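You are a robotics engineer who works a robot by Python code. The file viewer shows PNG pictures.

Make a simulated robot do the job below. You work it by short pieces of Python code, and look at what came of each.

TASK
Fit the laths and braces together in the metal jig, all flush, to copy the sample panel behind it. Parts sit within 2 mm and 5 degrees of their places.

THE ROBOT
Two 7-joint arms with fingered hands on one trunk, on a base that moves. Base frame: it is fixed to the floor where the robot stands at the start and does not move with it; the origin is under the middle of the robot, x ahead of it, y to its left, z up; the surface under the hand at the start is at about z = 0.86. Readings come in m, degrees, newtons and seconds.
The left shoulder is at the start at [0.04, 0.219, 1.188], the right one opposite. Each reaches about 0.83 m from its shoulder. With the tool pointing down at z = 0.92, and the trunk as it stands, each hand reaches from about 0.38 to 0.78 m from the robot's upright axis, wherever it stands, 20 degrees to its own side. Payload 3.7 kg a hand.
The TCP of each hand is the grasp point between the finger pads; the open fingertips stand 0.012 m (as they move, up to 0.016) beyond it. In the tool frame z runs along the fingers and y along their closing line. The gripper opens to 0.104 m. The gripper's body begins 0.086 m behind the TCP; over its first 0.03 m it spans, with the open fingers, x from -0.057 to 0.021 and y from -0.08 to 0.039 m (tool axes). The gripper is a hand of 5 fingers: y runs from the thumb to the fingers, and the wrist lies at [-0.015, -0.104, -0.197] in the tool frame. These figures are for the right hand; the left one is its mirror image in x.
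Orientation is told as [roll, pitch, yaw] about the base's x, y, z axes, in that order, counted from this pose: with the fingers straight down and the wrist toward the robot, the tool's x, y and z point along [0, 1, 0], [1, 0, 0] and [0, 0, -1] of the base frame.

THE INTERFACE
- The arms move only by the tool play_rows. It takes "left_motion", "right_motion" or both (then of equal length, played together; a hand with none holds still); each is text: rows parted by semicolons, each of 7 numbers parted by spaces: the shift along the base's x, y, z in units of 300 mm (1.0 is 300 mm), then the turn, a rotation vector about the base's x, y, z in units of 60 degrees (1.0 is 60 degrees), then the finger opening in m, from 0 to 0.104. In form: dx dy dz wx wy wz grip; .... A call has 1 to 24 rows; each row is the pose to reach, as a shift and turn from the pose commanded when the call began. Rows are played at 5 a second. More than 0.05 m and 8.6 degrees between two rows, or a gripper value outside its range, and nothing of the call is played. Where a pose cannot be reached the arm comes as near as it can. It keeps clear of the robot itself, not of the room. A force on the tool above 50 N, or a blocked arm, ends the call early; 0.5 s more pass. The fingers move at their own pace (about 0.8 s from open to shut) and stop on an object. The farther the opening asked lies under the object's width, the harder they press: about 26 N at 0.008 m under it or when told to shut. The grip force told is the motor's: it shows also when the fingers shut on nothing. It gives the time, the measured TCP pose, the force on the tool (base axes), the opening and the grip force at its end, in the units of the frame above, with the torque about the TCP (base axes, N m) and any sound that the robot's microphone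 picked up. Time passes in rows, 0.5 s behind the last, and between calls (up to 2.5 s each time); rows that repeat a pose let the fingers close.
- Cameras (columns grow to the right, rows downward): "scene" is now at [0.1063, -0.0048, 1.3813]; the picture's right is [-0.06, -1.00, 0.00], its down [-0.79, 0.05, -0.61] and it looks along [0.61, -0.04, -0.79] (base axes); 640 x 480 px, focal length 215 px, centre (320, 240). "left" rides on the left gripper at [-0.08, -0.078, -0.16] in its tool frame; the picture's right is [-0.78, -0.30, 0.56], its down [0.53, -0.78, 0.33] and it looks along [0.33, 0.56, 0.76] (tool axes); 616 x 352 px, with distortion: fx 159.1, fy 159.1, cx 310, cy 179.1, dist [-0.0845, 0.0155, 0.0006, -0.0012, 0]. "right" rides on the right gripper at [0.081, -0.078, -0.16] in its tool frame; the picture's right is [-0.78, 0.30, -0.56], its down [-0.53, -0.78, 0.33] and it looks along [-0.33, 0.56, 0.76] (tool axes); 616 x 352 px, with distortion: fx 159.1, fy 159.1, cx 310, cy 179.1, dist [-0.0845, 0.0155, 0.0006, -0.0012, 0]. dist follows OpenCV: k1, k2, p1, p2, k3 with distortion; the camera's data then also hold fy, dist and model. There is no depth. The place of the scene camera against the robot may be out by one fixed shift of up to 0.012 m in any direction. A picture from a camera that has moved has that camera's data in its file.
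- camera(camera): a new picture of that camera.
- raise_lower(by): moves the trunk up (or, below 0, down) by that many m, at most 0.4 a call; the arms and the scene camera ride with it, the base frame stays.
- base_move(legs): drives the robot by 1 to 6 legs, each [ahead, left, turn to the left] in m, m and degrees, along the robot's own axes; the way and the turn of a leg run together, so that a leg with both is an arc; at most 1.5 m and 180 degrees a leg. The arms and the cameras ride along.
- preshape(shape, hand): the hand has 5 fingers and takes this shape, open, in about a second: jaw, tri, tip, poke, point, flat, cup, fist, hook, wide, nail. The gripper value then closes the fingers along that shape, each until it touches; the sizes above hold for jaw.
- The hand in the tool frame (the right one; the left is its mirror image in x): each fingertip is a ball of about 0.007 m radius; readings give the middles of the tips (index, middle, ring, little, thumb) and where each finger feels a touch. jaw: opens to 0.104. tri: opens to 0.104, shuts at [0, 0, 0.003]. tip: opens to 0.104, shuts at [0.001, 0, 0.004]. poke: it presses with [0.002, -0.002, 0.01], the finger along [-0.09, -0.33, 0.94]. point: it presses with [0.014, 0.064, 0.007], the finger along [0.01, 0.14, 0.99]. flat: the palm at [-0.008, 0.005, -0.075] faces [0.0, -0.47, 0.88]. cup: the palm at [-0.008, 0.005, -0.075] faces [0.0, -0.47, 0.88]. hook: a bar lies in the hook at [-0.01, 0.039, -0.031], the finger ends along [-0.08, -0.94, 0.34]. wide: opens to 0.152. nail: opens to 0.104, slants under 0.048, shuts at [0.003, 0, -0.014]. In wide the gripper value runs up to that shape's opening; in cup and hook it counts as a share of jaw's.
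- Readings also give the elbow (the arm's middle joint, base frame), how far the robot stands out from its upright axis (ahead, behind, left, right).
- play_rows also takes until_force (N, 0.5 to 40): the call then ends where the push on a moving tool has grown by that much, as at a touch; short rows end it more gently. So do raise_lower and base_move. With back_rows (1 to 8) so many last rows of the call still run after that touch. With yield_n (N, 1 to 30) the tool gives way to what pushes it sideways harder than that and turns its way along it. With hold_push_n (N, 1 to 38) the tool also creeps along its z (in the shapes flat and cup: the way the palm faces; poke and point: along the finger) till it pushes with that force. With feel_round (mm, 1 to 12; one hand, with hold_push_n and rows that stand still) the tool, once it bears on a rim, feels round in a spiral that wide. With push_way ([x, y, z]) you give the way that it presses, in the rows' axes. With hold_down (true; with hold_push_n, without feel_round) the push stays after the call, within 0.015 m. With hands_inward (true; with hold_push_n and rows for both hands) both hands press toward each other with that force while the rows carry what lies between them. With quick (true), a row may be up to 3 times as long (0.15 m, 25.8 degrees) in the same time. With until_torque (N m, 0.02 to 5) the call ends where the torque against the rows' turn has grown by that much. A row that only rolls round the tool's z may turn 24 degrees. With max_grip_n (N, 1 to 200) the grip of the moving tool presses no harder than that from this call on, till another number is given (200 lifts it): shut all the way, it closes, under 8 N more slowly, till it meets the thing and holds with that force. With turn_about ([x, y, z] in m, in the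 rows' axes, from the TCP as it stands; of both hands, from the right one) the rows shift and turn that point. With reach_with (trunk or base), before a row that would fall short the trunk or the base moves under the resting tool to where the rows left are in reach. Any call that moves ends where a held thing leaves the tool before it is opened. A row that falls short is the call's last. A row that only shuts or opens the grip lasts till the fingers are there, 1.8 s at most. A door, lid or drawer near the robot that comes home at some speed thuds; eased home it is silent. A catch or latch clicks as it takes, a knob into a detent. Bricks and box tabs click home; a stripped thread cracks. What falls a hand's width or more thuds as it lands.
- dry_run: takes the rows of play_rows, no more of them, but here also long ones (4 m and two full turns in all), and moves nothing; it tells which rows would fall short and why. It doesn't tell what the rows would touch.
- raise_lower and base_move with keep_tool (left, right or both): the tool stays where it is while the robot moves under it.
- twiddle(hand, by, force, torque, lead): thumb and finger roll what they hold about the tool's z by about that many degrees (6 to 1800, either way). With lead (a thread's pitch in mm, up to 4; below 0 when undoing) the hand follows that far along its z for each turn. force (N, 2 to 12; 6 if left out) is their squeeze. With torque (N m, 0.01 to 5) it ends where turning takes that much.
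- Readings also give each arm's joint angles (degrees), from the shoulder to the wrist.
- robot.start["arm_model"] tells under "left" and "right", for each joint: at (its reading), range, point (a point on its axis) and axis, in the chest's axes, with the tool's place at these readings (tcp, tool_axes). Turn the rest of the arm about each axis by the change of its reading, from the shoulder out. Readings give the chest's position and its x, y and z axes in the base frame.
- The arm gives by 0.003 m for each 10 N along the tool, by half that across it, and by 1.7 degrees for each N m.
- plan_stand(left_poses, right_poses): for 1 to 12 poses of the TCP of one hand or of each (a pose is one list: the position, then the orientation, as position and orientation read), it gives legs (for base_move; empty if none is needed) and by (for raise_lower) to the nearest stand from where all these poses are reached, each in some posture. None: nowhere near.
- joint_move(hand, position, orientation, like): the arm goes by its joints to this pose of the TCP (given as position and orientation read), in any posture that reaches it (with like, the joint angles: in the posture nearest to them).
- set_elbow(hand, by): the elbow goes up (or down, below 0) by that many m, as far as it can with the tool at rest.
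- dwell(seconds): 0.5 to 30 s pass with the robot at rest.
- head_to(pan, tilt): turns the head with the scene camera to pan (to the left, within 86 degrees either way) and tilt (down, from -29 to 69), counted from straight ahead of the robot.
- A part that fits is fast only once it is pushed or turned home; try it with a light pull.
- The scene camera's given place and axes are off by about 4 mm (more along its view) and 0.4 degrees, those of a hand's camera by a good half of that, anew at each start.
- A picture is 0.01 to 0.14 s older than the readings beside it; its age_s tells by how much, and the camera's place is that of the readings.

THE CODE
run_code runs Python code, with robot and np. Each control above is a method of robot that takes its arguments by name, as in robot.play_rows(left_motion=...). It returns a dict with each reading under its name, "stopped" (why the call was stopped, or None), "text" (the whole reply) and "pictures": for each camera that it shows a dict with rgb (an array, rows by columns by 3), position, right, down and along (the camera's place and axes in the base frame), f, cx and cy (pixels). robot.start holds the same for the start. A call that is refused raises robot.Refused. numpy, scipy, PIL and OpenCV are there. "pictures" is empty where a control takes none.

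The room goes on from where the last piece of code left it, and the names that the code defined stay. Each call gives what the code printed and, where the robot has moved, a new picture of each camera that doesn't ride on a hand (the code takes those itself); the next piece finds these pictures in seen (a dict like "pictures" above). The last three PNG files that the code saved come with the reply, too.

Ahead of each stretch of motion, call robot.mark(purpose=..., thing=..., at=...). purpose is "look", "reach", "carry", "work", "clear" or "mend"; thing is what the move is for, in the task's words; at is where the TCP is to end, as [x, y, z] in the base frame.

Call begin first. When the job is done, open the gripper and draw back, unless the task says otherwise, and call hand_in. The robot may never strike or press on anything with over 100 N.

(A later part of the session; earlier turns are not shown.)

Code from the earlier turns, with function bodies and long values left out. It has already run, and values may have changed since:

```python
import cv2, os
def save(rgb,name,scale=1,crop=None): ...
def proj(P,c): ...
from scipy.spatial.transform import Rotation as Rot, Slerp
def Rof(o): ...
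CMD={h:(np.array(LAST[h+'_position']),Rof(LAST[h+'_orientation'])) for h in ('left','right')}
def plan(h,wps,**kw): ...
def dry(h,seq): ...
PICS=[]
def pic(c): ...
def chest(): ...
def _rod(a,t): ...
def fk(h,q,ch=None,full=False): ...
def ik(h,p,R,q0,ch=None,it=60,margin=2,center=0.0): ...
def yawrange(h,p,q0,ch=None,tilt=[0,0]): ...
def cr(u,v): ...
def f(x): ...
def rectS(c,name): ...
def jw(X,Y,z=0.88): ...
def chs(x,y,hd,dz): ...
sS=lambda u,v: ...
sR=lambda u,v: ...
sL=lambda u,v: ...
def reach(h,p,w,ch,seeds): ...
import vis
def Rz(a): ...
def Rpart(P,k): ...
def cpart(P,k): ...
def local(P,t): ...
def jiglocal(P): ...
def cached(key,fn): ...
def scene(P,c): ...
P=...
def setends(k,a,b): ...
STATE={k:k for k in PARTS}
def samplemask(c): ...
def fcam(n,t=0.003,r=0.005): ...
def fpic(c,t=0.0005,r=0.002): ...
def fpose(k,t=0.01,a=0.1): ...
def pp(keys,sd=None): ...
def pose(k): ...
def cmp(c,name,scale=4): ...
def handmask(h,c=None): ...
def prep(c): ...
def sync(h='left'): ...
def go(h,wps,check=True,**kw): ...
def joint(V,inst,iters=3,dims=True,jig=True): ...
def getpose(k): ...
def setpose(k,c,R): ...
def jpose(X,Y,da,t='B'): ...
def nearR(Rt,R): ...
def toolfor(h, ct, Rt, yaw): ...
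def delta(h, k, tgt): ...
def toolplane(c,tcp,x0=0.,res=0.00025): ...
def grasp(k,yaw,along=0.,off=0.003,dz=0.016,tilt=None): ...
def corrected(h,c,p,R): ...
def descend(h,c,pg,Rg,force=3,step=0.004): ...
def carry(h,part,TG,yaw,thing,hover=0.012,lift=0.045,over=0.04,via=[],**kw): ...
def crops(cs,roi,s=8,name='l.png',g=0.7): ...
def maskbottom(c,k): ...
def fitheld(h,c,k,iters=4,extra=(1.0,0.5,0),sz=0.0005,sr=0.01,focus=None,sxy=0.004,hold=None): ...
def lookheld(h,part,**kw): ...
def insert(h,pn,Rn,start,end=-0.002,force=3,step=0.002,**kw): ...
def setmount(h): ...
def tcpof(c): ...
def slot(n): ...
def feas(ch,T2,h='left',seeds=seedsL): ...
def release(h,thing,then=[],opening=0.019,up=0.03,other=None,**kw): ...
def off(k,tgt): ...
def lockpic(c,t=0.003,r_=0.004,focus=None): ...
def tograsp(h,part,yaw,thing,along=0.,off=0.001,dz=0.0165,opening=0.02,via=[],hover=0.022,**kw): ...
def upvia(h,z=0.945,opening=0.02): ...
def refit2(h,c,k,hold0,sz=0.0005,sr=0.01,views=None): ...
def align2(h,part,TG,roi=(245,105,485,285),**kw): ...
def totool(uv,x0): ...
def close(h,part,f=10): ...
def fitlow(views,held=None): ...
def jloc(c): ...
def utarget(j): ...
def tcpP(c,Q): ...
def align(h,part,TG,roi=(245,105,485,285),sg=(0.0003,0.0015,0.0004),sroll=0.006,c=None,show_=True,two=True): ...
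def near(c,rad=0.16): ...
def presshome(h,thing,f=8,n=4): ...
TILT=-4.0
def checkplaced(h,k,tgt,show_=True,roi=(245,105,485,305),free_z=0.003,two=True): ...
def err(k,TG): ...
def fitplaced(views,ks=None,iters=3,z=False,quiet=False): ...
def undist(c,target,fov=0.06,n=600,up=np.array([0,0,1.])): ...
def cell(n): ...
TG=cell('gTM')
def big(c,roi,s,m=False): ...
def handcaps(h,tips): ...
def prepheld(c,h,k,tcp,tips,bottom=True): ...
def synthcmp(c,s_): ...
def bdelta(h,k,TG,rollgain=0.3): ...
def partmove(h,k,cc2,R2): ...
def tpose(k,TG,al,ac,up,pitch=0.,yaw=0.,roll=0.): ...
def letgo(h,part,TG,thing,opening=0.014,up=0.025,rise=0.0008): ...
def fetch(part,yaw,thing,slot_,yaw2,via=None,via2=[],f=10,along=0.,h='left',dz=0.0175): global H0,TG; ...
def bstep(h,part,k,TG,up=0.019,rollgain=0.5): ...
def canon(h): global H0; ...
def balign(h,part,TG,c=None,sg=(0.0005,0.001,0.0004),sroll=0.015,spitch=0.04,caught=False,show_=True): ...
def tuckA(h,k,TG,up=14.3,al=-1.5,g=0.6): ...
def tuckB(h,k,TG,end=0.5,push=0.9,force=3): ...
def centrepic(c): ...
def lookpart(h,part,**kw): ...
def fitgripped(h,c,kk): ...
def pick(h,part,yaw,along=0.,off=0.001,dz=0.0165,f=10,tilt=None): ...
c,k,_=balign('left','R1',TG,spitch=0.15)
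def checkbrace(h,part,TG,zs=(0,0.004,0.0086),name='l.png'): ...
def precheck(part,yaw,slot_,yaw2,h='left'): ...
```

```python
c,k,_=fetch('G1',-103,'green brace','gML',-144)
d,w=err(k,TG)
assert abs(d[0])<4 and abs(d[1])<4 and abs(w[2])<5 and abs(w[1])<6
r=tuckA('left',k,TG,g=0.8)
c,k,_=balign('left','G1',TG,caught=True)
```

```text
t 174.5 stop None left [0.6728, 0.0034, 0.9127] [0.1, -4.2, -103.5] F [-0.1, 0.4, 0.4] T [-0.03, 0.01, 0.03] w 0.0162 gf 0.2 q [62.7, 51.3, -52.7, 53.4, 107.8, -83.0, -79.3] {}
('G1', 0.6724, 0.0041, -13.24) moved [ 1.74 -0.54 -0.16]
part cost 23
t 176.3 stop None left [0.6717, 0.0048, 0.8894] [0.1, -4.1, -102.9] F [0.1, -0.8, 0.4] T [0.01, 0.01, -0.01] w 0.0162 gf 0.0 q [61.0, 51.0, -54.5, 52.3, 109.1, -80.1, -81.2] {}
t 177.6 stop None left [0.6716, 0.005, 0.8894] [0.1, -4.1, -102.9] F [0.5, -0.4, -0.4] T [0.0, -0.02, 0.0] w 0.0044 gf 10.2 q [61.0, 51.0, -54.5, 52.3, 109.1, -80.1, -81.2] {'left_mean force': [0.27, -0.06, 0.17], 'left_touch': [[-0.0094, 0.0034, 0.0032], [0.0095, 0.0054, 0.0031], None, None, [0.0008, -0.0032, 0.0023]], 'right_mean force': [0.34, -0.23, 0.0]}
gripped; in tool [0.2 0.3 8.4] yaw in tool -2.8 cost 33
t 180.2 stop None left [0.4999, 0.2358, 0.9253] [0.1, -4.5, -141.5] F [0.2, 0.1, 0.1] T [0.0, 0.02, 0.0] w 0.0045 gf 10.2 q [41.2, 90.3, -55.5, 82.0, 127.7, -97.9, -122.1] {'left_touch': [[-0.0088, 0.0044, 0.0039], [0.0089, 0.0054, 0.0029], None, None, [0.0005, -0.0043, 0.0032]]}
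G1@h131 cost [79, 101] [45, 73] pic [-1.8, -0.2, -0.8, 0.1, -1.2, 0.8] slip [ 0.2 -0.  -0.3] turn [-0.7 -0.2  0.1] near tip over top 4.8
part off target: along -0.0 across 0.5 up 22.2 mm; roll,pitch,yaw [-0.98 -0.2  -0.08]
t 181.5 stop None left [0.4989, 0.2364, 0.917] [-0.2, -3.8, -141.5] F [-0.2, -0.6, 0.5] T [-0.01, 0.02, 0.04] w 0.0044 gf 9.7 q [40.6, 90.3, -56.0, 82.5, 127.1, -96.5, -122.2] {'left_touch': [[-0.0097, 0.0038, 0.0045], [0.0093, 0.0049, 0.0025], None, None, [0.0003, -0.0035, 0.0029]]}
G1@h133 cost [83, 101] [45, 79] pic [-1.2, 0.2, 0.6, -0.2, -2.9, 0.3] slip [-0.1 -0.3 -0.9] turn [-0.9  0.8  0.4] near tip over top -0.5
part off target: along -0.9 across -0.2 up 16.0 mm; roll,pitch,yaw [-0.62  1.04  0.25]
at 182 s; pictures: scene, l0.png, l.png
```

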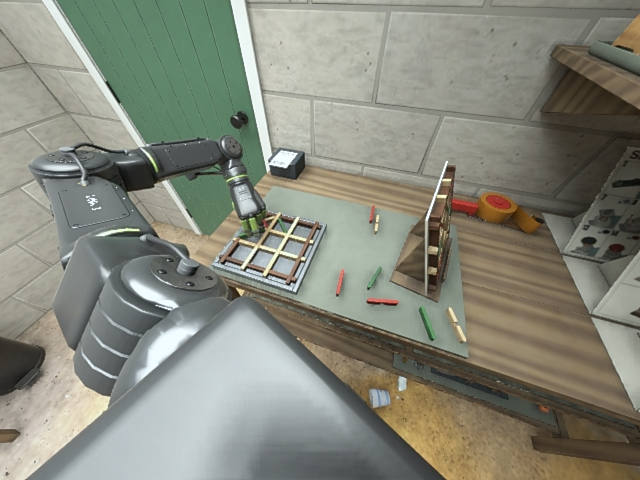

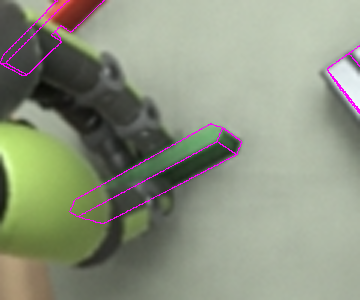

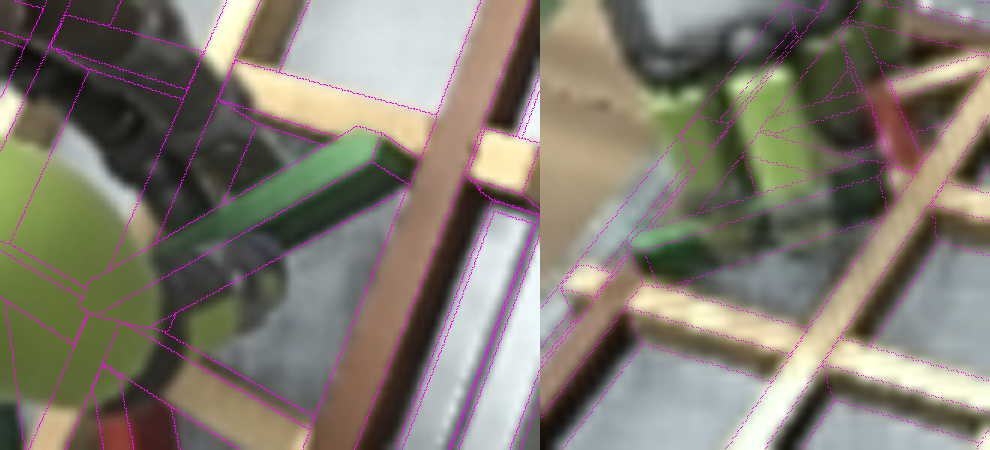

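```python
c,k,_=balign('left','G1',TG,c=c,spitch=0.06,show_=False)
def finish(h,part,thing,k,red=False,push=0.7):
    r=tuckB(h,k,TG,end=9.5 if red else 0.3,push=push)
    c,k,_=balign(h,part,TG,spitch=0.1); d,w=err(k,TG)
    ok=(d[2]<14 and d[2]+abs(w[1])*0.68<15.3) if red else (d[2]<4 and abs(w[1])<6)
    if not ok: raise RuntimeError('brace is not in')
    letgo(h,part,TG,thing,opening=0.015,up=0.016 if red else 0.025,rise=0.0005)
    return checkbrace(h,part,TG,zs=(0,0.004,0.0086) if red else (0,0.004),name='l2.png')
c=finish('left','G1','green brace',k,push=0.4)
```

```text
G1@h133 cost [83, 101] [46, 79] pic [-1.4, 0.2, 0.7, -0.2, -3.6, 0.6] slip [-0.1 -0.3 -0.9] turn [-0.9  0.5  0.5] near tip over top -0.7
part off target: along -0.9 across -0.2 up 16.1 mm; roll,pitch,yaw [-0.56  0.74  0.37]
t 183.7 stop None left [0.4999, 0.237, 0.9013] [0.4, -4.2, -141.6] F [-0.3, 0.3, 1.1] T [-0.05, 0.02, 0.0] w 0.0039 gf 9.7 q [39.4, 89.2, -56.9, 81.2, 127.1, -94.9, -124.1] {'left_touch': [[-0.0095, 0.0044, 0.0039], [0.0091, 0.0048, 0.0039], None, None, [-0.0007, -0.004, 0.0034]]}
G1@h135 cost [93, 104] [45, 103] pic [-1.6, 0.1, 0.5, -0.3, -1.0, 1.0] slip [ 0.6 -0.1 -0. ] turn [-0.4 -0.3  1.1] near tip over top -17.9
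part off target: along 0.7 across 0.0 up -0.4 mm; roll,pitch,yaw [-0.44 -0.43  0.88]
t 185.8 stop None left [0.4982, 0.2357, 0.9259] [0.3, -4.2, -141.6] F [-0.2, 0.2, -0.4] T [0.06, 0.02, -0.02] w 0.0142 gf 0.1 q [40.8, 90.9, -55.0, 82.8, 127.7, -97.5, -121.9] {}
G1@j off: along 0.1 across 0.1 up 0.1 mm; rpy [ 0.   -0.07  0.31] [(91, 0.1), (91, -0.0)]
at 186 s; pictures: scene, l.png, l2.png
```

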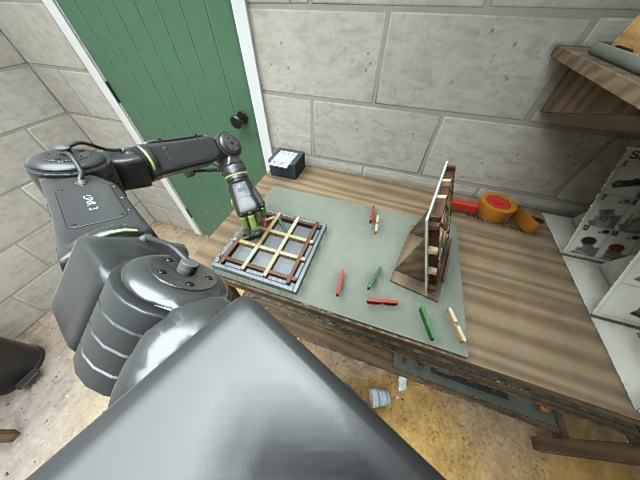

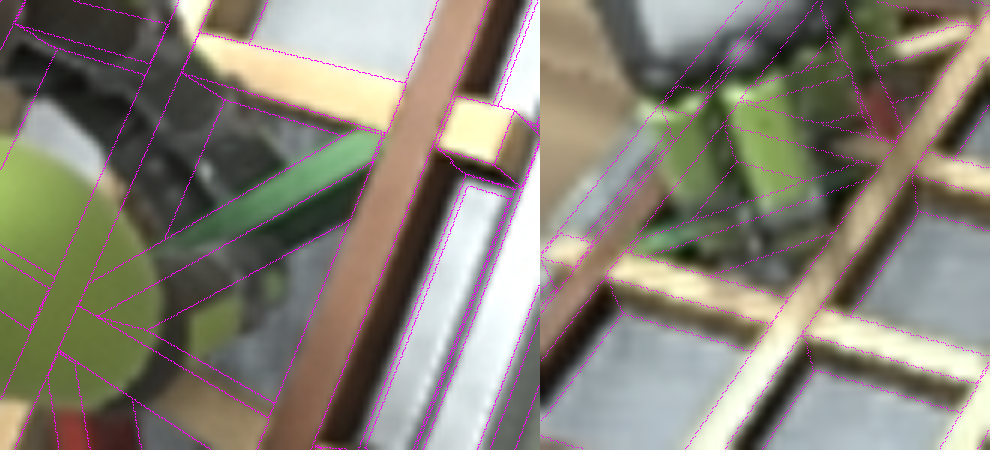

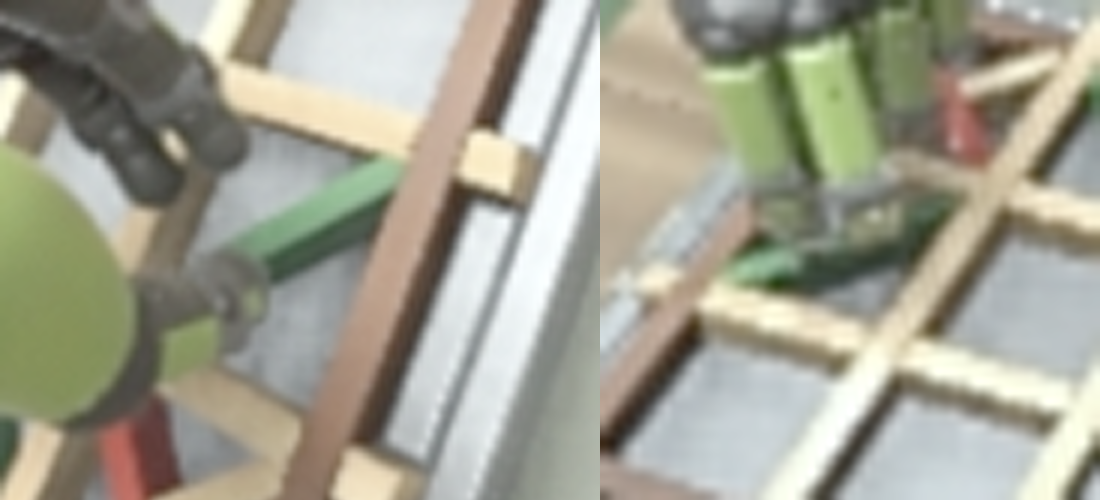

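```python
def stageA(h,part,k,red=False):
    d,w=err(k,TG)
    assert abs(d[0])<5 and abs(d[1])<4 and abs(w[2])<5 and abs(w[1])<6
    r=tuckA(h,k,TG,g=0.8,up=14.3 if red else 13.8,al=-1.2 if red else -1.5)
    if r['stopped']: print('TOUCH')
    return balign(h,part,TG,caught=True)
c,k,_=fetch('W2',-95,'wooden brace','wBR',-144,along=-0.0025,dz=0.0172)
c,k,_=stageA('left','W2',k)
```

```text
t 188.7 stop None left [0.626, -0.1354, 0.912] [0.0, -4.0, -94.9] F [0.1, -0.2, 0.0] T [-0.02, 0.0, 0.03] w 0.0165 gf 0.0 q [63.1, 44.9, -59.1, 71.0, 99.1, -65.4, -50.4] {}
('W2', 0.6285, -0.1353, -5.09) moved [ 0.87 -0.18 -0.59]
part cost 23
t 190.4 stop None left [0.6264, -0.1353, 0.8894] [0.0, -4.1, -94.9] F [-0.9, 0.7, 0.3] T [-0.01, 0.01, -0.02] w 0.0165 gf 0.0 q [60.7, 44.4, -59.0, 70.0, 98.8, -63.6, -52.4] {}
t 191.9 stop None left [0.6263, -0.1352, 0.8893] [0.0, -4.0, -94.9] F [0.5, 0.4, 0.5] T [0.01, -0.01, -0.03] w 0.0051 gf 7.7 q [60.7, 44.4, -59.0, 70.0, 98.8, -63.6, -52.3] {'left_mean force': [-0.14, -0.06, 0.11], 'left_touch': [[-0.0076, 0.0019, 0.0034], [0.0094, 0.0022, 0.0032], None, None, [0.0022, -0.0065, 0.0014]], 'right_mean force': [-0.15, 0.0, -0.2]}
gripped; in tool [ 1.5 -3.   8.2] yaw in tool -3.5 cost 46
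t 194.6 stop None left [0.4108, 0.1147, 0.9248] [0.1, -4.3, -140.6] F [-0.9, -0.1, 0.0] T [-0.02, 0.02, -0.02] w 0.0039 gf 10.0 q [38.4, 92.7, -54.6, 113.6, 128.0, -77.2, -99.3] {'left_touch': [[-0.0068, 0.001, 0.0032], [0.0091, 0.002, 0.0033], None, None, [0.0028, -0.0052, 0.0024]]}
W2@h141 cost [67, 113] [46, 91] pic [-2.5, 1.7, -0.2, -11.6, -5.6, 0.4] slip [0.  0.2 0. ] turn [-5.3 -2.5  0.1] near tip over top 3.9
part off target: along 0.9 across -0.1 up 23.2 mm; roll,pitch,yaw [-5.7  -3.18  0.15]
t 195.9 stop None left [0.4098, 0.1149, 0.9148] [-2.3, -2.2, -141.0] F [1.2, -1.4, 0.8] T [0.01, 0.02, -0.03] w 0.0016 gf 7.4 q [38.2, 90.7, -54.3, 113.6, 124.3, -78.4, -96.0] {'left_touch': [[-0.0077, 0.0009, 0.0046], [0.0087, 0.0005, 0.0035], None, None, [0.0024, -0.0046, 0.0032]]}
W2@h143 cost [66, 110] [43, 86] pic [-1.8, 1.6, 0.2, -3.0, -1.3, 2.0] slip [-0.2 -0.5 -0.1] turn [-3.2  0.4  0.2] near tip over top -1.4
part off target: along -0.8 across 1.0 up 14.1 mm; roll,pitch,yaw [-1.79  2.69 -0.22]
at 196 s; pictures: scene, l0.png, l.png
```

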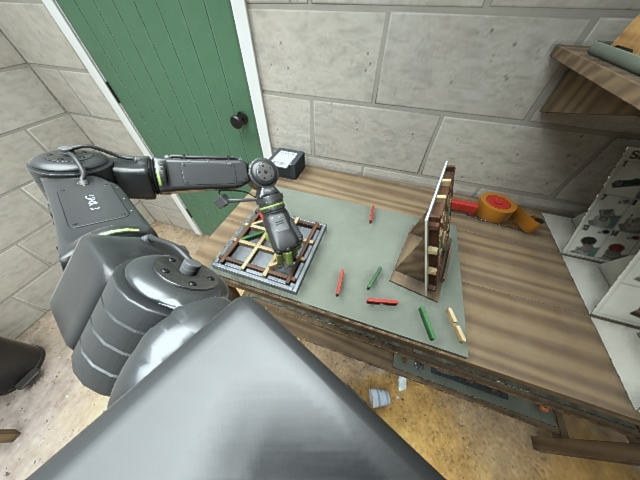

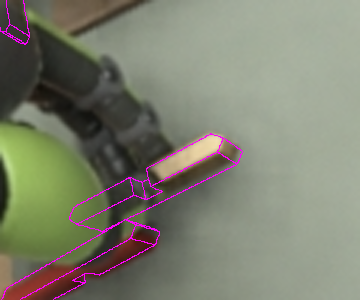

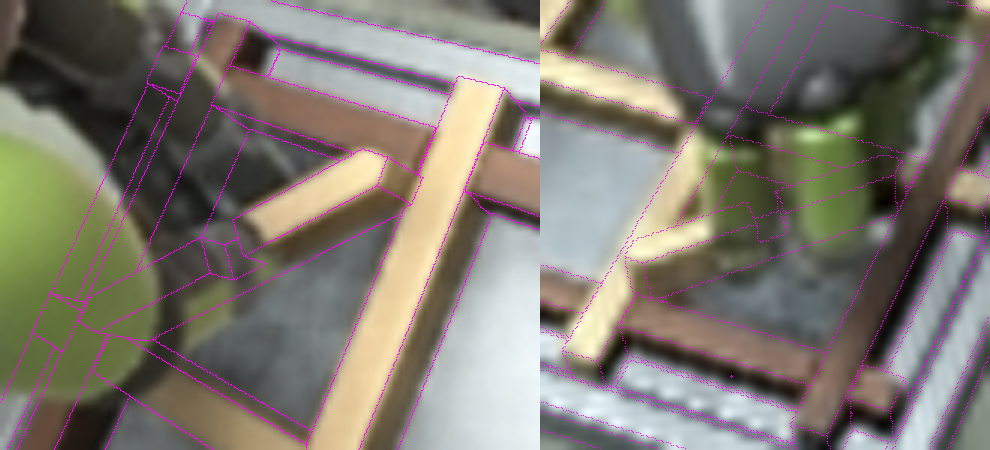

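```python
c,k,_=balign('left','W2',TG,c=c,spitch=0.06,show_=False)
c=finish('left','W2','wooden brace',k,push=0.6)
```

```text
W2@h143 cost [65, 108] [42, 90] pic [-1.7, 1.9, 0.1, -3.9, -0.9, 1.9] slip [-0.1 -0.4 -0. ] turn [-3.1 -0.5  0.5] near tip over top -2.0
part off target: along -0.7 across 0.9 up 14.1 mm; roll,pitch,yaw [-1.74  1.74 -0.01]
t 198.0 stop None left [0.4096, 0.1136, 0.9019] [-1.6, -2.4, -140.9] F [1.6, 0.4, 2.2] T [0.0, -0.02, -0.01] w 0.0014 gf 9.2 q [36.8, 90.4, -55.4, 113.4, 123.7, -75.9, -97.7] {'left_touch': [[-0.0066, 0.0, 0.0042], [0.0109, 0.001, 0.003], None, None, [0.0023, -0.0057, 0.0043]]}
W2@h145 cost [71, 112] [47, 106] pic [-1.2, 0.9, -0.2, -3.5, 0.5, -0.1] slip [-0.1 -0.6  0.4] turn [-2.3 -0.4 -1.1] near tip over top -16.5
part off target: along -0.6 across -0.1 up 0.0 mm; roll,pitch,yaw [-1.14  1.16 -1.42]
t 199.9 stop None left [0.4092, 0.1148, 0.9274] [-1.6, -2.4, -140.9] F [-0.7, 0.3, -0.4] T [0.01, 0.08, -0.01] w 0.0149 gf 0.0 q [38.6, 92.1, -53.2, 114.8, 125.7, -78.5, -95.7] {}
W2@j off: along -0.3 across 0.2 up 0.0 mm; rpy [ 0.   -0.56  0.19] [(87, 0.0), (88, -0.1)]
at 200 s; pictures: scene, l.png, l2.png
```

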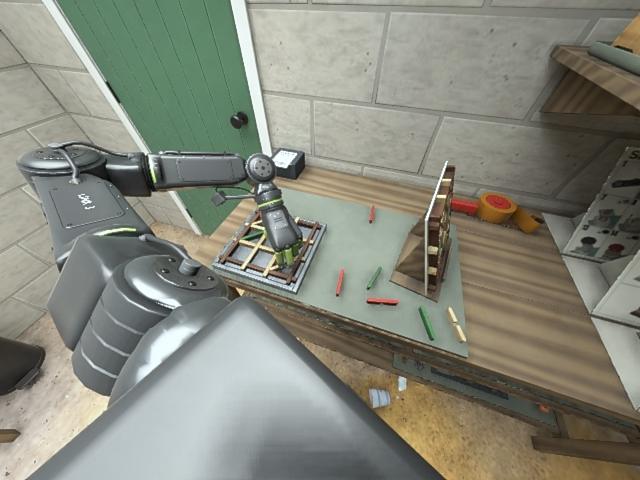

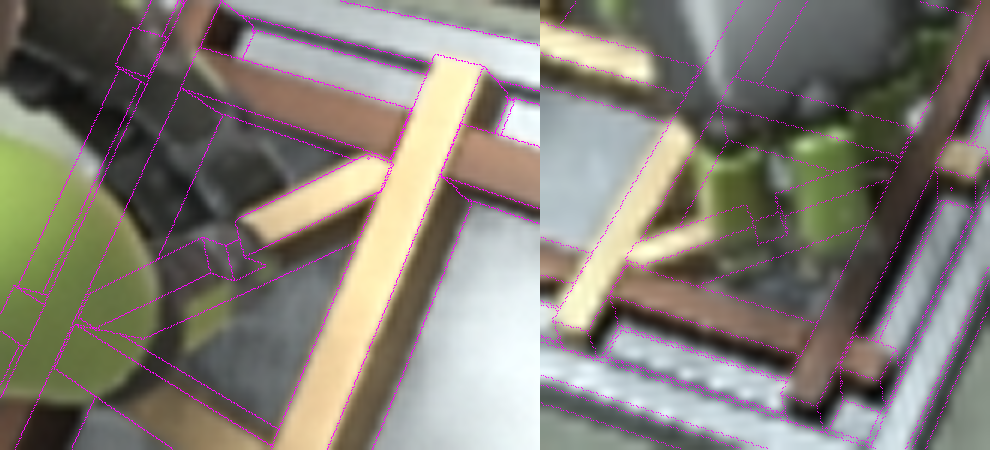

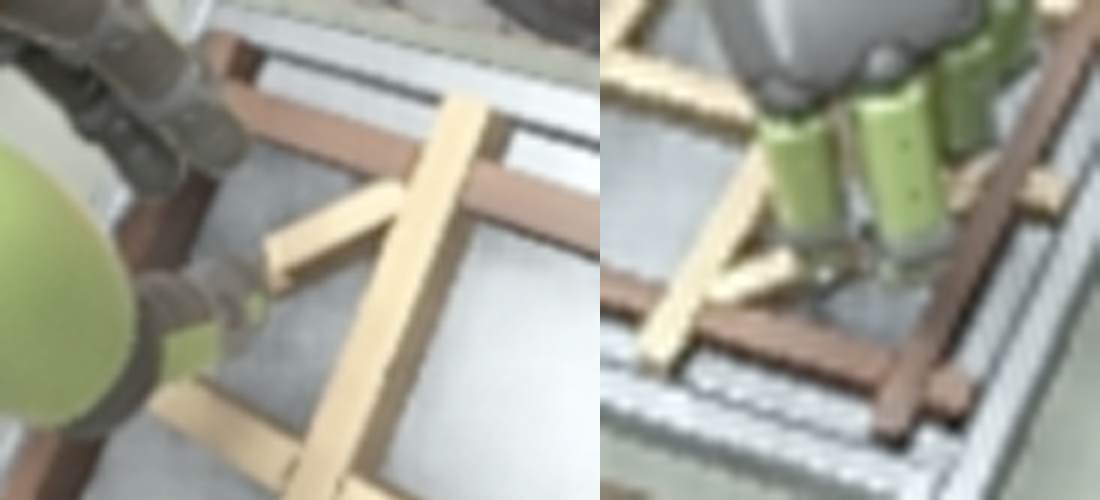

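```python
c,k,_=fetch('G3',-115,'green brace','gMR',-144)
c,k,_=stageA('left','G3',k)
```

```text
t 202.2 stop None left [0.4241, -0.1333, 0.9119] [-0.4, -4.1, -114.9] F [-0.7, 0.0, 0.5] T [-0.05, 0.01, -0.01] w 0.016 gf 0.0 q [53.6, 54.8, -60.1, 112.1, 95.6, -62.9, -38.7] {}
('G3', 0.4245, -0.1306, -25.05) moved [ 0.08  1.81 -0.08]
part cost 17
t 204.3 stop None left [0.4266, -0.1301, 0.8902] [0.3, -4.3, -115.5] F [0.0, -0.7, 0.0] T [0.0, 0.05, 0.0] w 0.016 gf 0.1 q [50.9, 55.0, -60.7, 111.1, 94.4, -60.7, -42.0] {}
t 205.8 stop None left [0.4265, -0.13, 0.8901] [0.3, -4.3, -115.5] F [-0.1, 0.2, 0.6] T [0.02, -0.02, 0.0] w 0.0021 gf 10.5 q [50.8, 55.0, -60.8, 111.1, 94.4, -60.7, -42.0] {'left_mean force': [-0.02, -0.02, 0.34], 'left_touch': [[-0.008, 0.0015, 0.0047], [0.01, 0.0042, 0.0037], None, None, [0.0002, -0.0044, 0.0032]], 'right_mean force': [-0.14, 0.02, -0.16]}
gripped; in tool [ 0.1 -1.5  8.9] yaw in tool -4.6 cost 21
t 208.1 stop None left [0.479, 0.1051, 0.9246] [0.2, -4.3, -139.6] F [-0.3, -0.3, -0.3] T [-0.02, -0.03, 0.01] w 0.0021 gf 10.5 q [44.6, 81.3, -52.1, 97.8, 124.0, -88.4, -98.1] {'left_touch': [[-0.0091, 0.0019, 0.004], [0.0097, 0.0047, 0.0032], None, None, [0.0007, -0.0051, 0.003]]}
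G3@h151 cost [74, 107] [36, 102] pic [-2.2, 1.5, -0.4, -3.5, -4.0, -2.5] slip [-0.1  0.5 -0. ] turn [-1.1  1.1 -1.7] near tip over top 5.9
part off target: along -0.3 across 1.5 up 22.5 mm; roll,pitch,yaw [-1.24  0.87 -1.95]
t 209.3 stop None left [0.4761, 0.1036, 0.9169] [1.0, -4.1, -138.3] F [0.6, -0.6, 1.5] T [0.04, 0.05, 0.01] w 0.0023 gf 9.5 q [42.9, 82.4, -52.7, 98.8, 124.2, -85.1, -98.6] {'left_touch': [[-0.0078, 0.0017, 0.0036], [0.0097, 0.0038, 0.0043], None, None, [0.0003, -0.0052, 0.0031]]}
G3@h153 cost [74, 109] [30, 100] pic [-1.9, 1.5, 0.2, -4.9, -2.4, -1.1] slip [0.2 0.8 0.1] turn [-0.7  5.8 -2.6] near tip over top 0.6
part off target: along -1.4 across -1.4 up 14.5 mm; roll,pitch,yaw [-0.72  5.02 -1.41]
at 209 s; pictures: scene, l0.png, l.png
```

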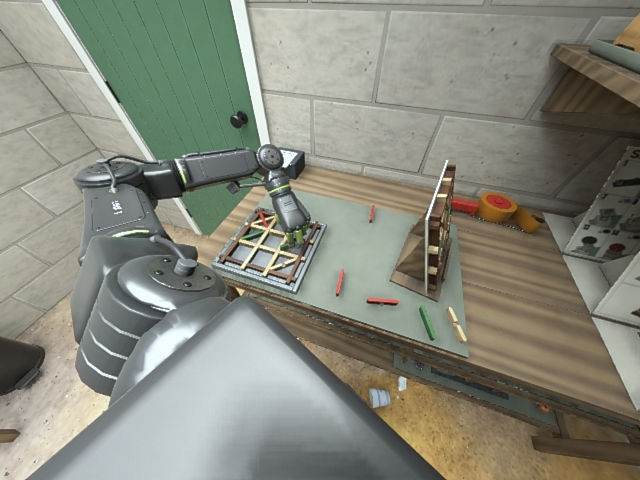

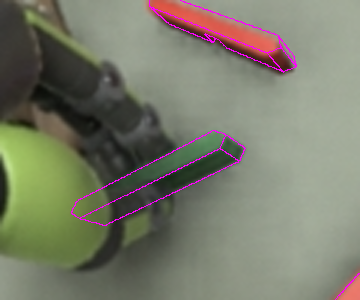

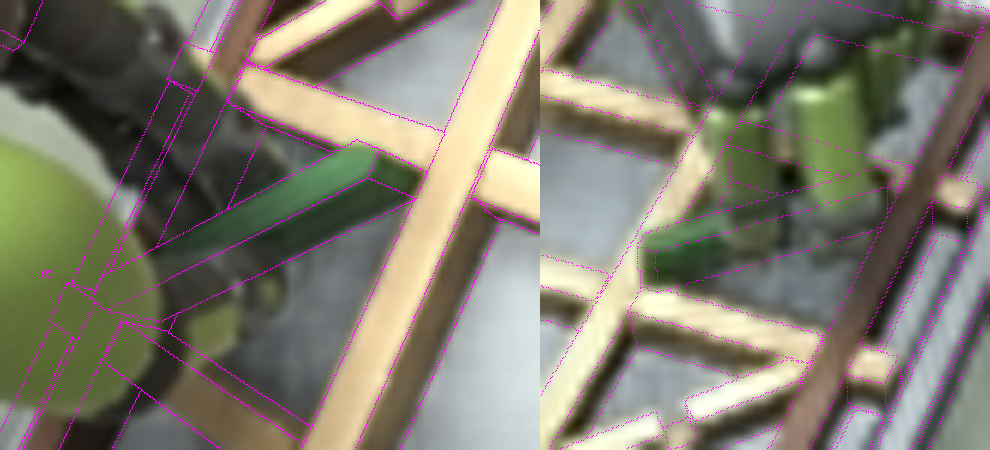

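```python
c=finish('left','G3','green brace',k,push=0.9)
```

```text
t 211.4 stop None left [0.4787, 0.1037, 0.9018] [3.2, -4.1, -137.4] F [-0.5, -0.4, 1.1] T [0.0, -0.01, -0.03] w 0.002 gf 10.4 q [40.6, 83.4, -53.4, 98.9, 124.8, -80.6, -101.8] {'left_touch': [[-0.0097, 0.0013, 0.004], [0.009, 0.004, 0.0045], None, None, [-0.001, -0.0053, 0.0032]]}
G3@h155 cost [77, 110] [32, 97] pic [-1.0, 1.3, -0.5, -0.9, -2.8, -0.8] slip [ 0.4  0.1 -0.1] turn [-0.4  2.5 -0.3] near tip over top -17.9
part off target: along 0.8 across 0.6 up -0.2 mm; roll,pitch,yaw [-0.12 -0.55  1.93]
t 214.0 stop None left [0.4792, 0.1035, 0.9254] [3.2, -4.2, -137.4] F [0.4, -0.7, 0.1] T [0.02, -0.03, 0.0] w 0.015 gf 0.1 q [42.4, 84.4, -51.5, 100.2, 125.9, -83.2, -99.3] {}
G3@j off: along 0.4 across 0.2 up -0.4 mm; rpy [-0.01  1.55  0.38] [(80, -0.4), (85, 0.1)]
at 214 s; pictures: scene, l.png, l2.png
```

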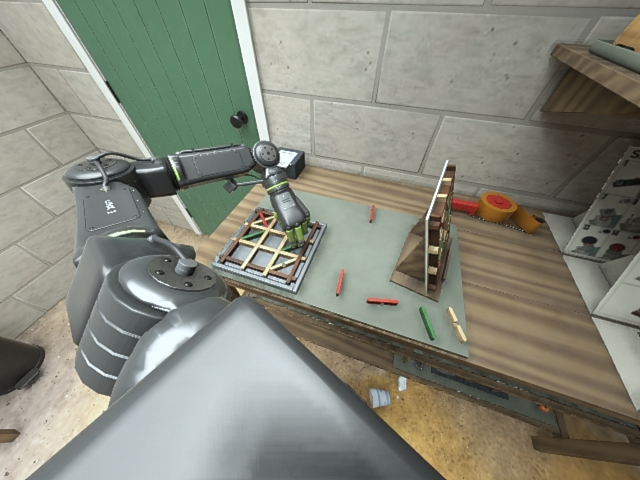

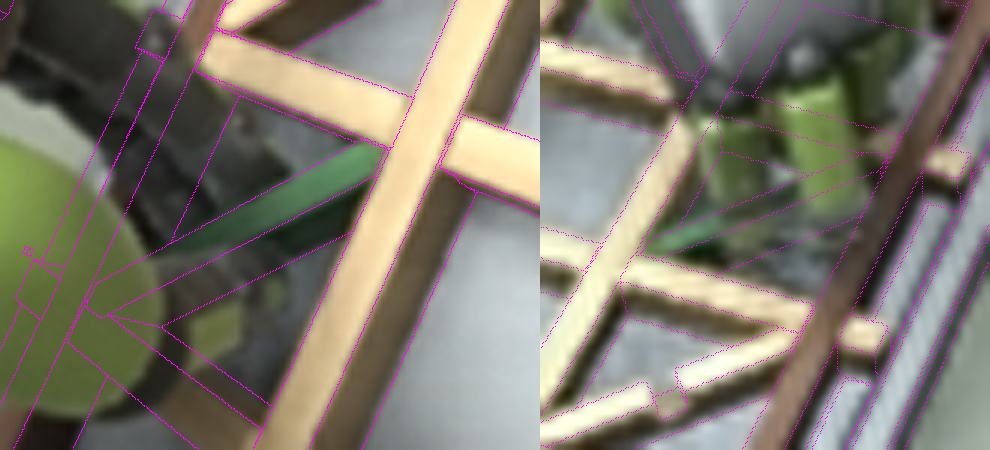

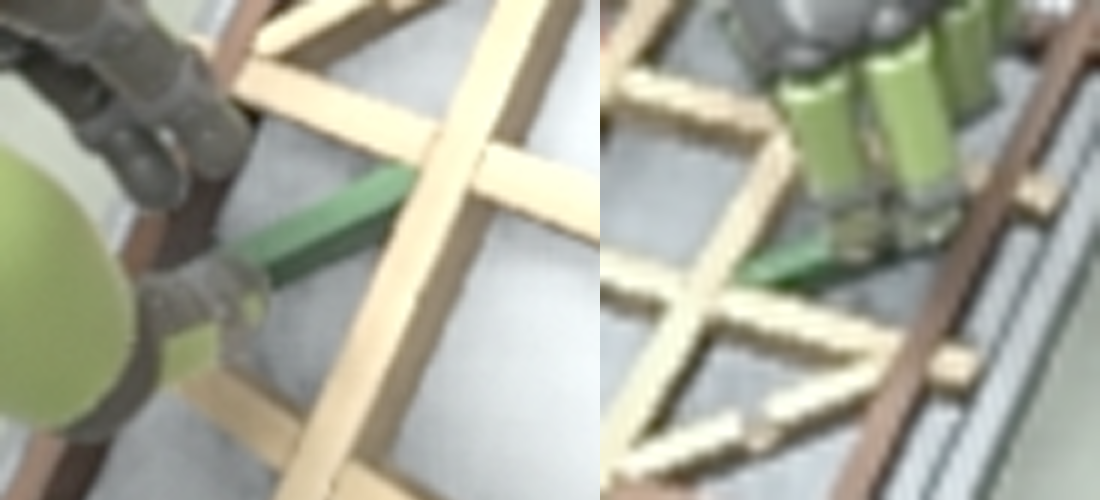

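```python
precheck('R3',-94,'rBR',-54)
c,k,_=fetch('R3',-94,'red brace','rBR',-54,dz=0.018)
c,k,_=stageA('left','R3',k,red=True)
```

```text
R3 rBR -54 every row is in reach
t 216.0 stop None left [0.3962, -0.0432, 0.9125] [-0.2, -4.2, -94.3] F [0.2, -0.4, -0.4] T [0.0, -0.03, -0.02] w 0.0167 gf 0.2 q [41.9, 79.8, -58.2, 133.2, 85.1, -43.9, -17.7] {}
('R3', 0.3959, -0.0419, -4.95) moved [ 1.36  0.31 -0.76]
part cost 24
t 217.5 stop None left [0.394, -0.0416, 0.8904] [0.0, -4.0, -94.8] F [1.1, 0.7, 0.5] T [-0.01, -0.03, -0.02] w 0.0167 gf 0.0 q [39.3, 79.0, -59.9, 131.5, 83.3, -41.4, -19.9] {}
t 218.6 stop None left [0.3947, -0.0417, 0.8906] [0.0, -4.0, -94.8] F [1.0, 0.4, -0.5] T [-0.03, 0.01, -0.02] w 0.0042 gf 10.3 q [39.1, 79.1, -60.0, 131.6, 83.1, -41.2, -19.9] {'left_mean force': [0.26, -0.18, 0.54], 'left_touch': [[-0.0092, 0.0026, 0.0048], [0.0091, 0.0028, 0.0041], None, None, [0.0002, -0.006, 0.0034]], 'right_mean force': [-0.16, -0.05, -0.23]}
gripped; in tool [ 0.3 -1.2  9.7] yaw in tool -0.6 cost 25
t 220.9 stop None left [0.4138, 0.1135, 0.9255] [-0.3, -4.1, -53.8] F [-0.4, -0.6, 0.1] T [0.0, 0.0, 0.0] w 0.0043 gf 9.9 q [47.2, 118.4, -81.4, 142.5, 64.3, -16.2, 16.8] {'left_touch': [[-0.0072, 0.0038, 0.0033], [0.0074, 0.0039, 0.004], None, None, [-0.0005, -0.0039, 0.0027]]}
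R3@h161 cost [57, 117] [44, 95] pic [-0.7, 1.9, 0.8, -2.0, 1.7, -3.9] slip [0.2 0.4 0.2] turn [-0.3 -0.1  2.8] near tip over top 6.0
part off target: along 0.4 across -0.5 up 23.1 mm; roll,pitch,yaw [-0.4   0.25  2.26]
t 222.2 stop None left [0.4111, 0.1138, 0.9168] [0.3, -4.2, -55.4] F [0.1, -0.5, 1.4] T [-0.03, 0.01, 0.0] w 0.0042 gf 9.9 q [47.4, 117.5, -83.5, 142.0, 61.9, -15.1, 16.3] {'left_touch': [[-0.0078, 0.0045, 0.0036], [0.0082, 0.0039, 0.0036], None, None, [0.0, -0.0042, 0.0033]]}
R3@h163 cost [51, 116] [40, 83] pic [0.0, 2.1, 0.8, -1.9, 2.7, -2.9] slip [0.2 0.8 0.5] turn [0.7 4.3 1.5] near tip over top 0.2
part off target: along -1.4 across 0.3 up 14.8 mm; roll,pitch,yaw [ 0.58  4.06 -0.54]
at 222 s; pictures: scene, l0.png, l.png
```

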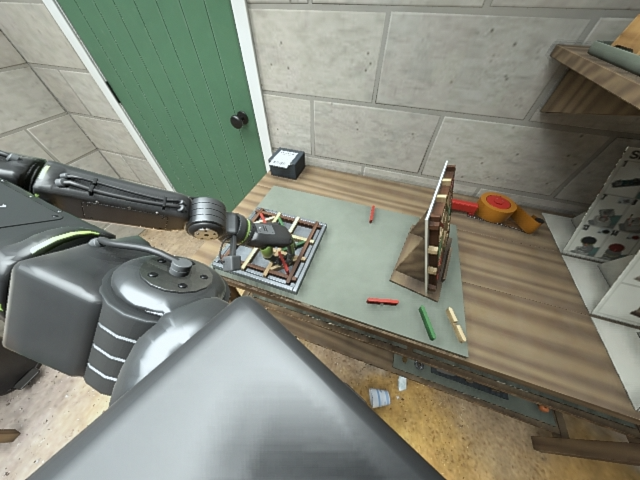

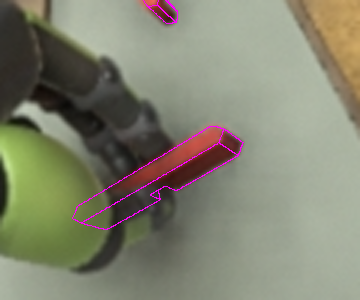

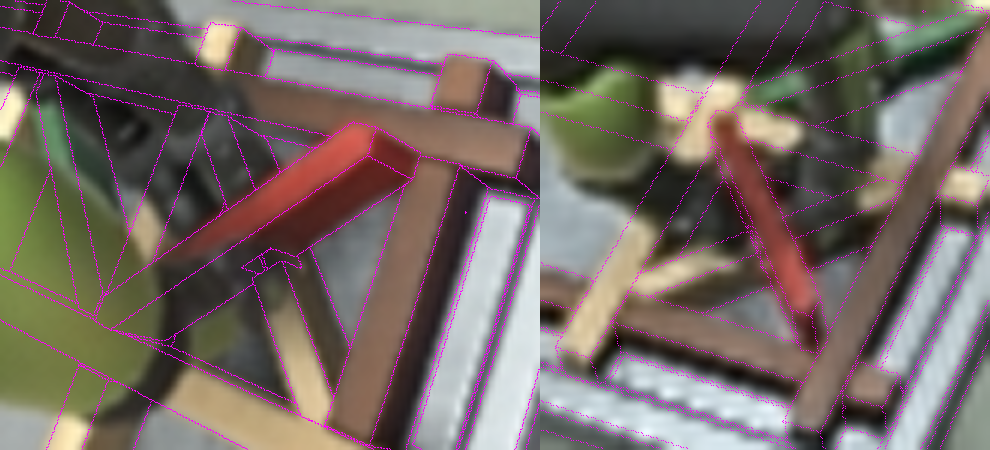

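```python
c=finish('left','R3','red brace',k,red=True,push=0.7)
```

```text
t 223.7 stop stopped in row 4 (left hand): the force on the tool changed by as much as was asked; the commanded pose now lies on the row's line, as far along as the tool got left [0.4135, 0.1148, 0.9153] [1.3, -3.8, -55.0] F [0.0, -0.8, 1.4] T [-0.02, 0.04, -0.03] w 0.0037 gf 9.8 q [50.2, 116.8, -85.6, 142.3, 57.8, -17.3, 19.4] {'left_touch': [[-0.0089, 0.0035, 0.0036], [0.0085, 0.0035, 0.0041], None, None, [-0.0001, -0.0054, 0.0043]]}
R3@h165 cost [53, 116] [39, 90] pic [-1.5, 0.2, 1.5, -2.7, 1.8, -1.4] slip [-0.1  0.6  0.4] turn [ 0.6 -0.3  2.1] near tip over top -5.7
part off target: along 0.5 across -0.0 up 12.6 mm; roll,pitch,yaw [ 0.68 -1.5   0.52]
t 225.8 stop None left [0.4136, 0.1146, 0.9309] [1.3, -3.8, -55.0] F [-0.1, -0.6, -0.3] T [-0.01, -0.01, 0.02] w 0.0156 gf 0.1 q [46.3, 119.5, -79.6, 143.3, 64.6, -16.5, 15.7] {}
R3@j off: along 0.6 across 0.2 up 0.3 mm; rpy [ 0.    0.83 -0.3 ] [(77, 0.3), (77, 0.2), (78, -0.0)]
at 226 s; pictures: scene, l.png, l2.png
```

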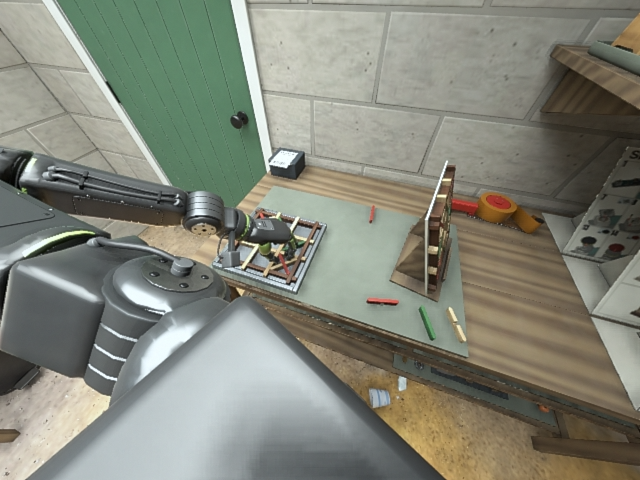

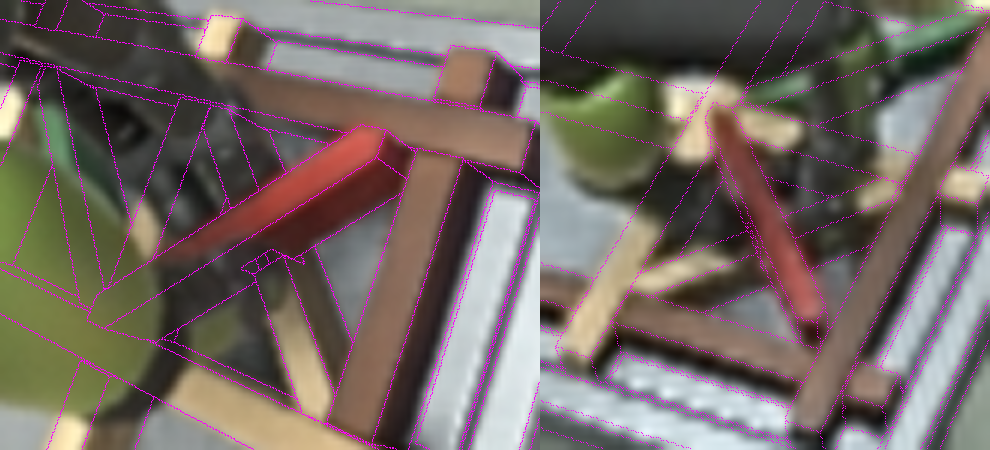

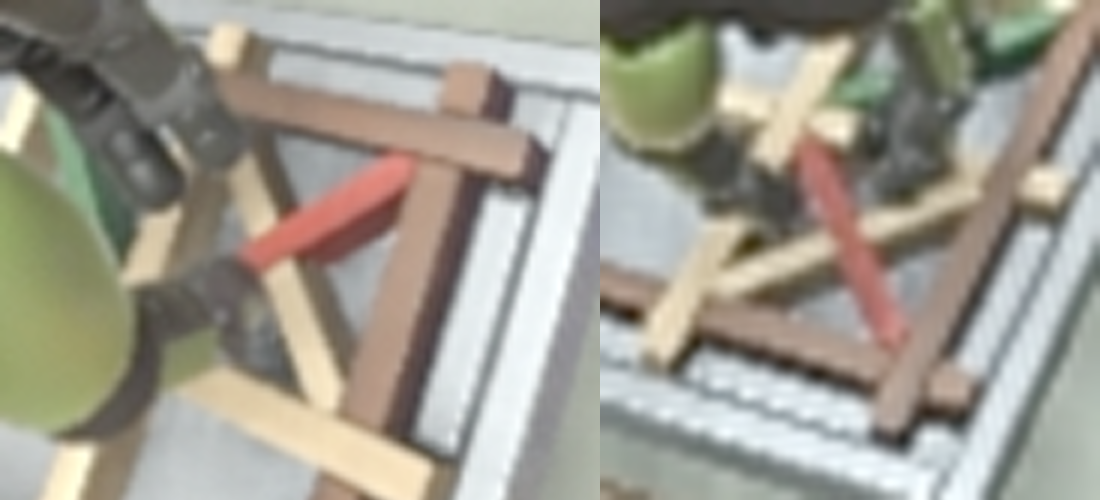

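```python
def sframe(Q):
    a,l=Q['s_a'],Q['s_l']; u=np.array([np.cos(a),np.sin(a),0]); nh=np.array([np.sin(a),-np.cos(a),0]); v=np.array([0,0,np.cos(l)])-nh*np.sin(l)
    return np.array([Q['s_x'],Q['s_y'],Q['s_z']]),np.array([u,v,np.cross(u,v)]).T,u,nh
def sscene(Q,c):
    o,R,u,nh=sframe(Q); out=[]; H=Q['H']; pt=Q['pitch']
    for i in(-1.5,-.5,.5,1.5):
        g='d' if abs(i)>1 else 'l'
        out.append((o+R@[i*pt,0,-H/2+1e-4],R@np.diag([0.005,Q['L']/2,H/2]),'sv'+g)); out.append((o+R@[0,i*pt,-H/2],R@np.diag([Q['L']/2,0.005,H/2]),'sh'+g))
    out.append((o+R@[0,Q['s_bv'],-H-Q['s_bt']/2],R@np.diag([Q['s_bw'],Q['s_bh'],Q['s_bt']/2]),'sb'))
    F=np.array([u,-nh,[0,0,1]]).T; b=np.array([o[0],o[1],Q['zt']+Q['s_pt']/2])
    out.append((b+F@[0,Q['s_py'],0],F@np.diag([Q['s_pw'],Q['s_pd'],Q['s_pt']/2]),'sp'))
    return np.array([a[0] for a in out]),np.array([a[1] for a in out]),[a[2] for a in out],['S']*len(out)
P.update(s_x=0.516,s_y=-0.275,s_z=0.998,s_a=np.radians(-19.7),s_l=np.radians(20),s_bv=0.,s_bt=0.004,s_bw=0.12,s_bh=0.12,s_pt=0.005,s_py=0.005,s_pw=0.12,s_pd=0.06)
SV=[]
for i in(2,5,6,9,30,31):
    d=dict(PICS[i]); d['soft']=None; d['mask']=handmask(d['name'],d) if d['name']!='scene' and 'tips' in d else np.ones(d['rgb'].shape[:2],np.uint8)
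    if i in(2,5): d['mask']=np.ones((352,616),np.uint8); cv2.fillPoly(d['mask'],[np.array([(308,160),(345,146),(616,200),(616,352),(385,275),(356,238),(325,262),(285,272),(277,256),(312,222),(330,196),(310,180)],np.int32)],0)
    SV.append(d)
fr={'s_x':0.01,'s_y':0.01,'s_z':0.01,'s_a':0.03,'s_l':0.03}
vis.fit(SV,P,sscene,fr,iters=5,extra=[2.5,2,1.5,1,1],gain=1.3)
fr.update({n:0.006 for n in('s_bv','s_bw','s_bh','s_py','s_pw','s_pd')},s_bt=0.001,s_pt=0.001)
vis.fit(SV,P,sscene,fr,iters=7,extra=[2,1.5,1,1,0.5,0],gain=1.3)
pp(fr); print(np.degrees([P['s_a'],P['s_l']]))
a=vis.overlay(SV[1],P,sscene,(195,105,335,255),4); b=vis.overlay(SV[4],P,sscene,(245,0,430,150),4)
save(np.concatenate([a,b],1),'l.png'); vis.overlay(SV[5],P,sscene,(380,150,480,310),4,'s.png')
```

```text
it 0 cost [67.2, 90.2, 43.4, 77.7, 55.3, 66.0] step 0.01423
it 4 cost [52.8, 81.7, 47.4, 92.9, 40.3, 89.6] step 0.00138
it 0 cost [51.4, 64.6, 47.6, 69.4, 46.4, 60.4] step 0.01512
it 6 cost [39.4, 76.8, 29.8, 76.3, 27.4, 82.4] step 0.0003
{'s_x': 516.6, 's_y': -279.82, 's_z': 1003.12, 's_a': -341.0, 's_l': 350.31, 's_bv': 3.69, 's_bw': 120.21, 's_bh': 115.68, 's_py': 7.85, 's_pw': 120.64, 's_pd': 62.4, 's_bt': 4.73, 's_pt': 6.38}
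[-19.53803395  20.07104586]
at 226 s; pictures: l.png, s.png
```

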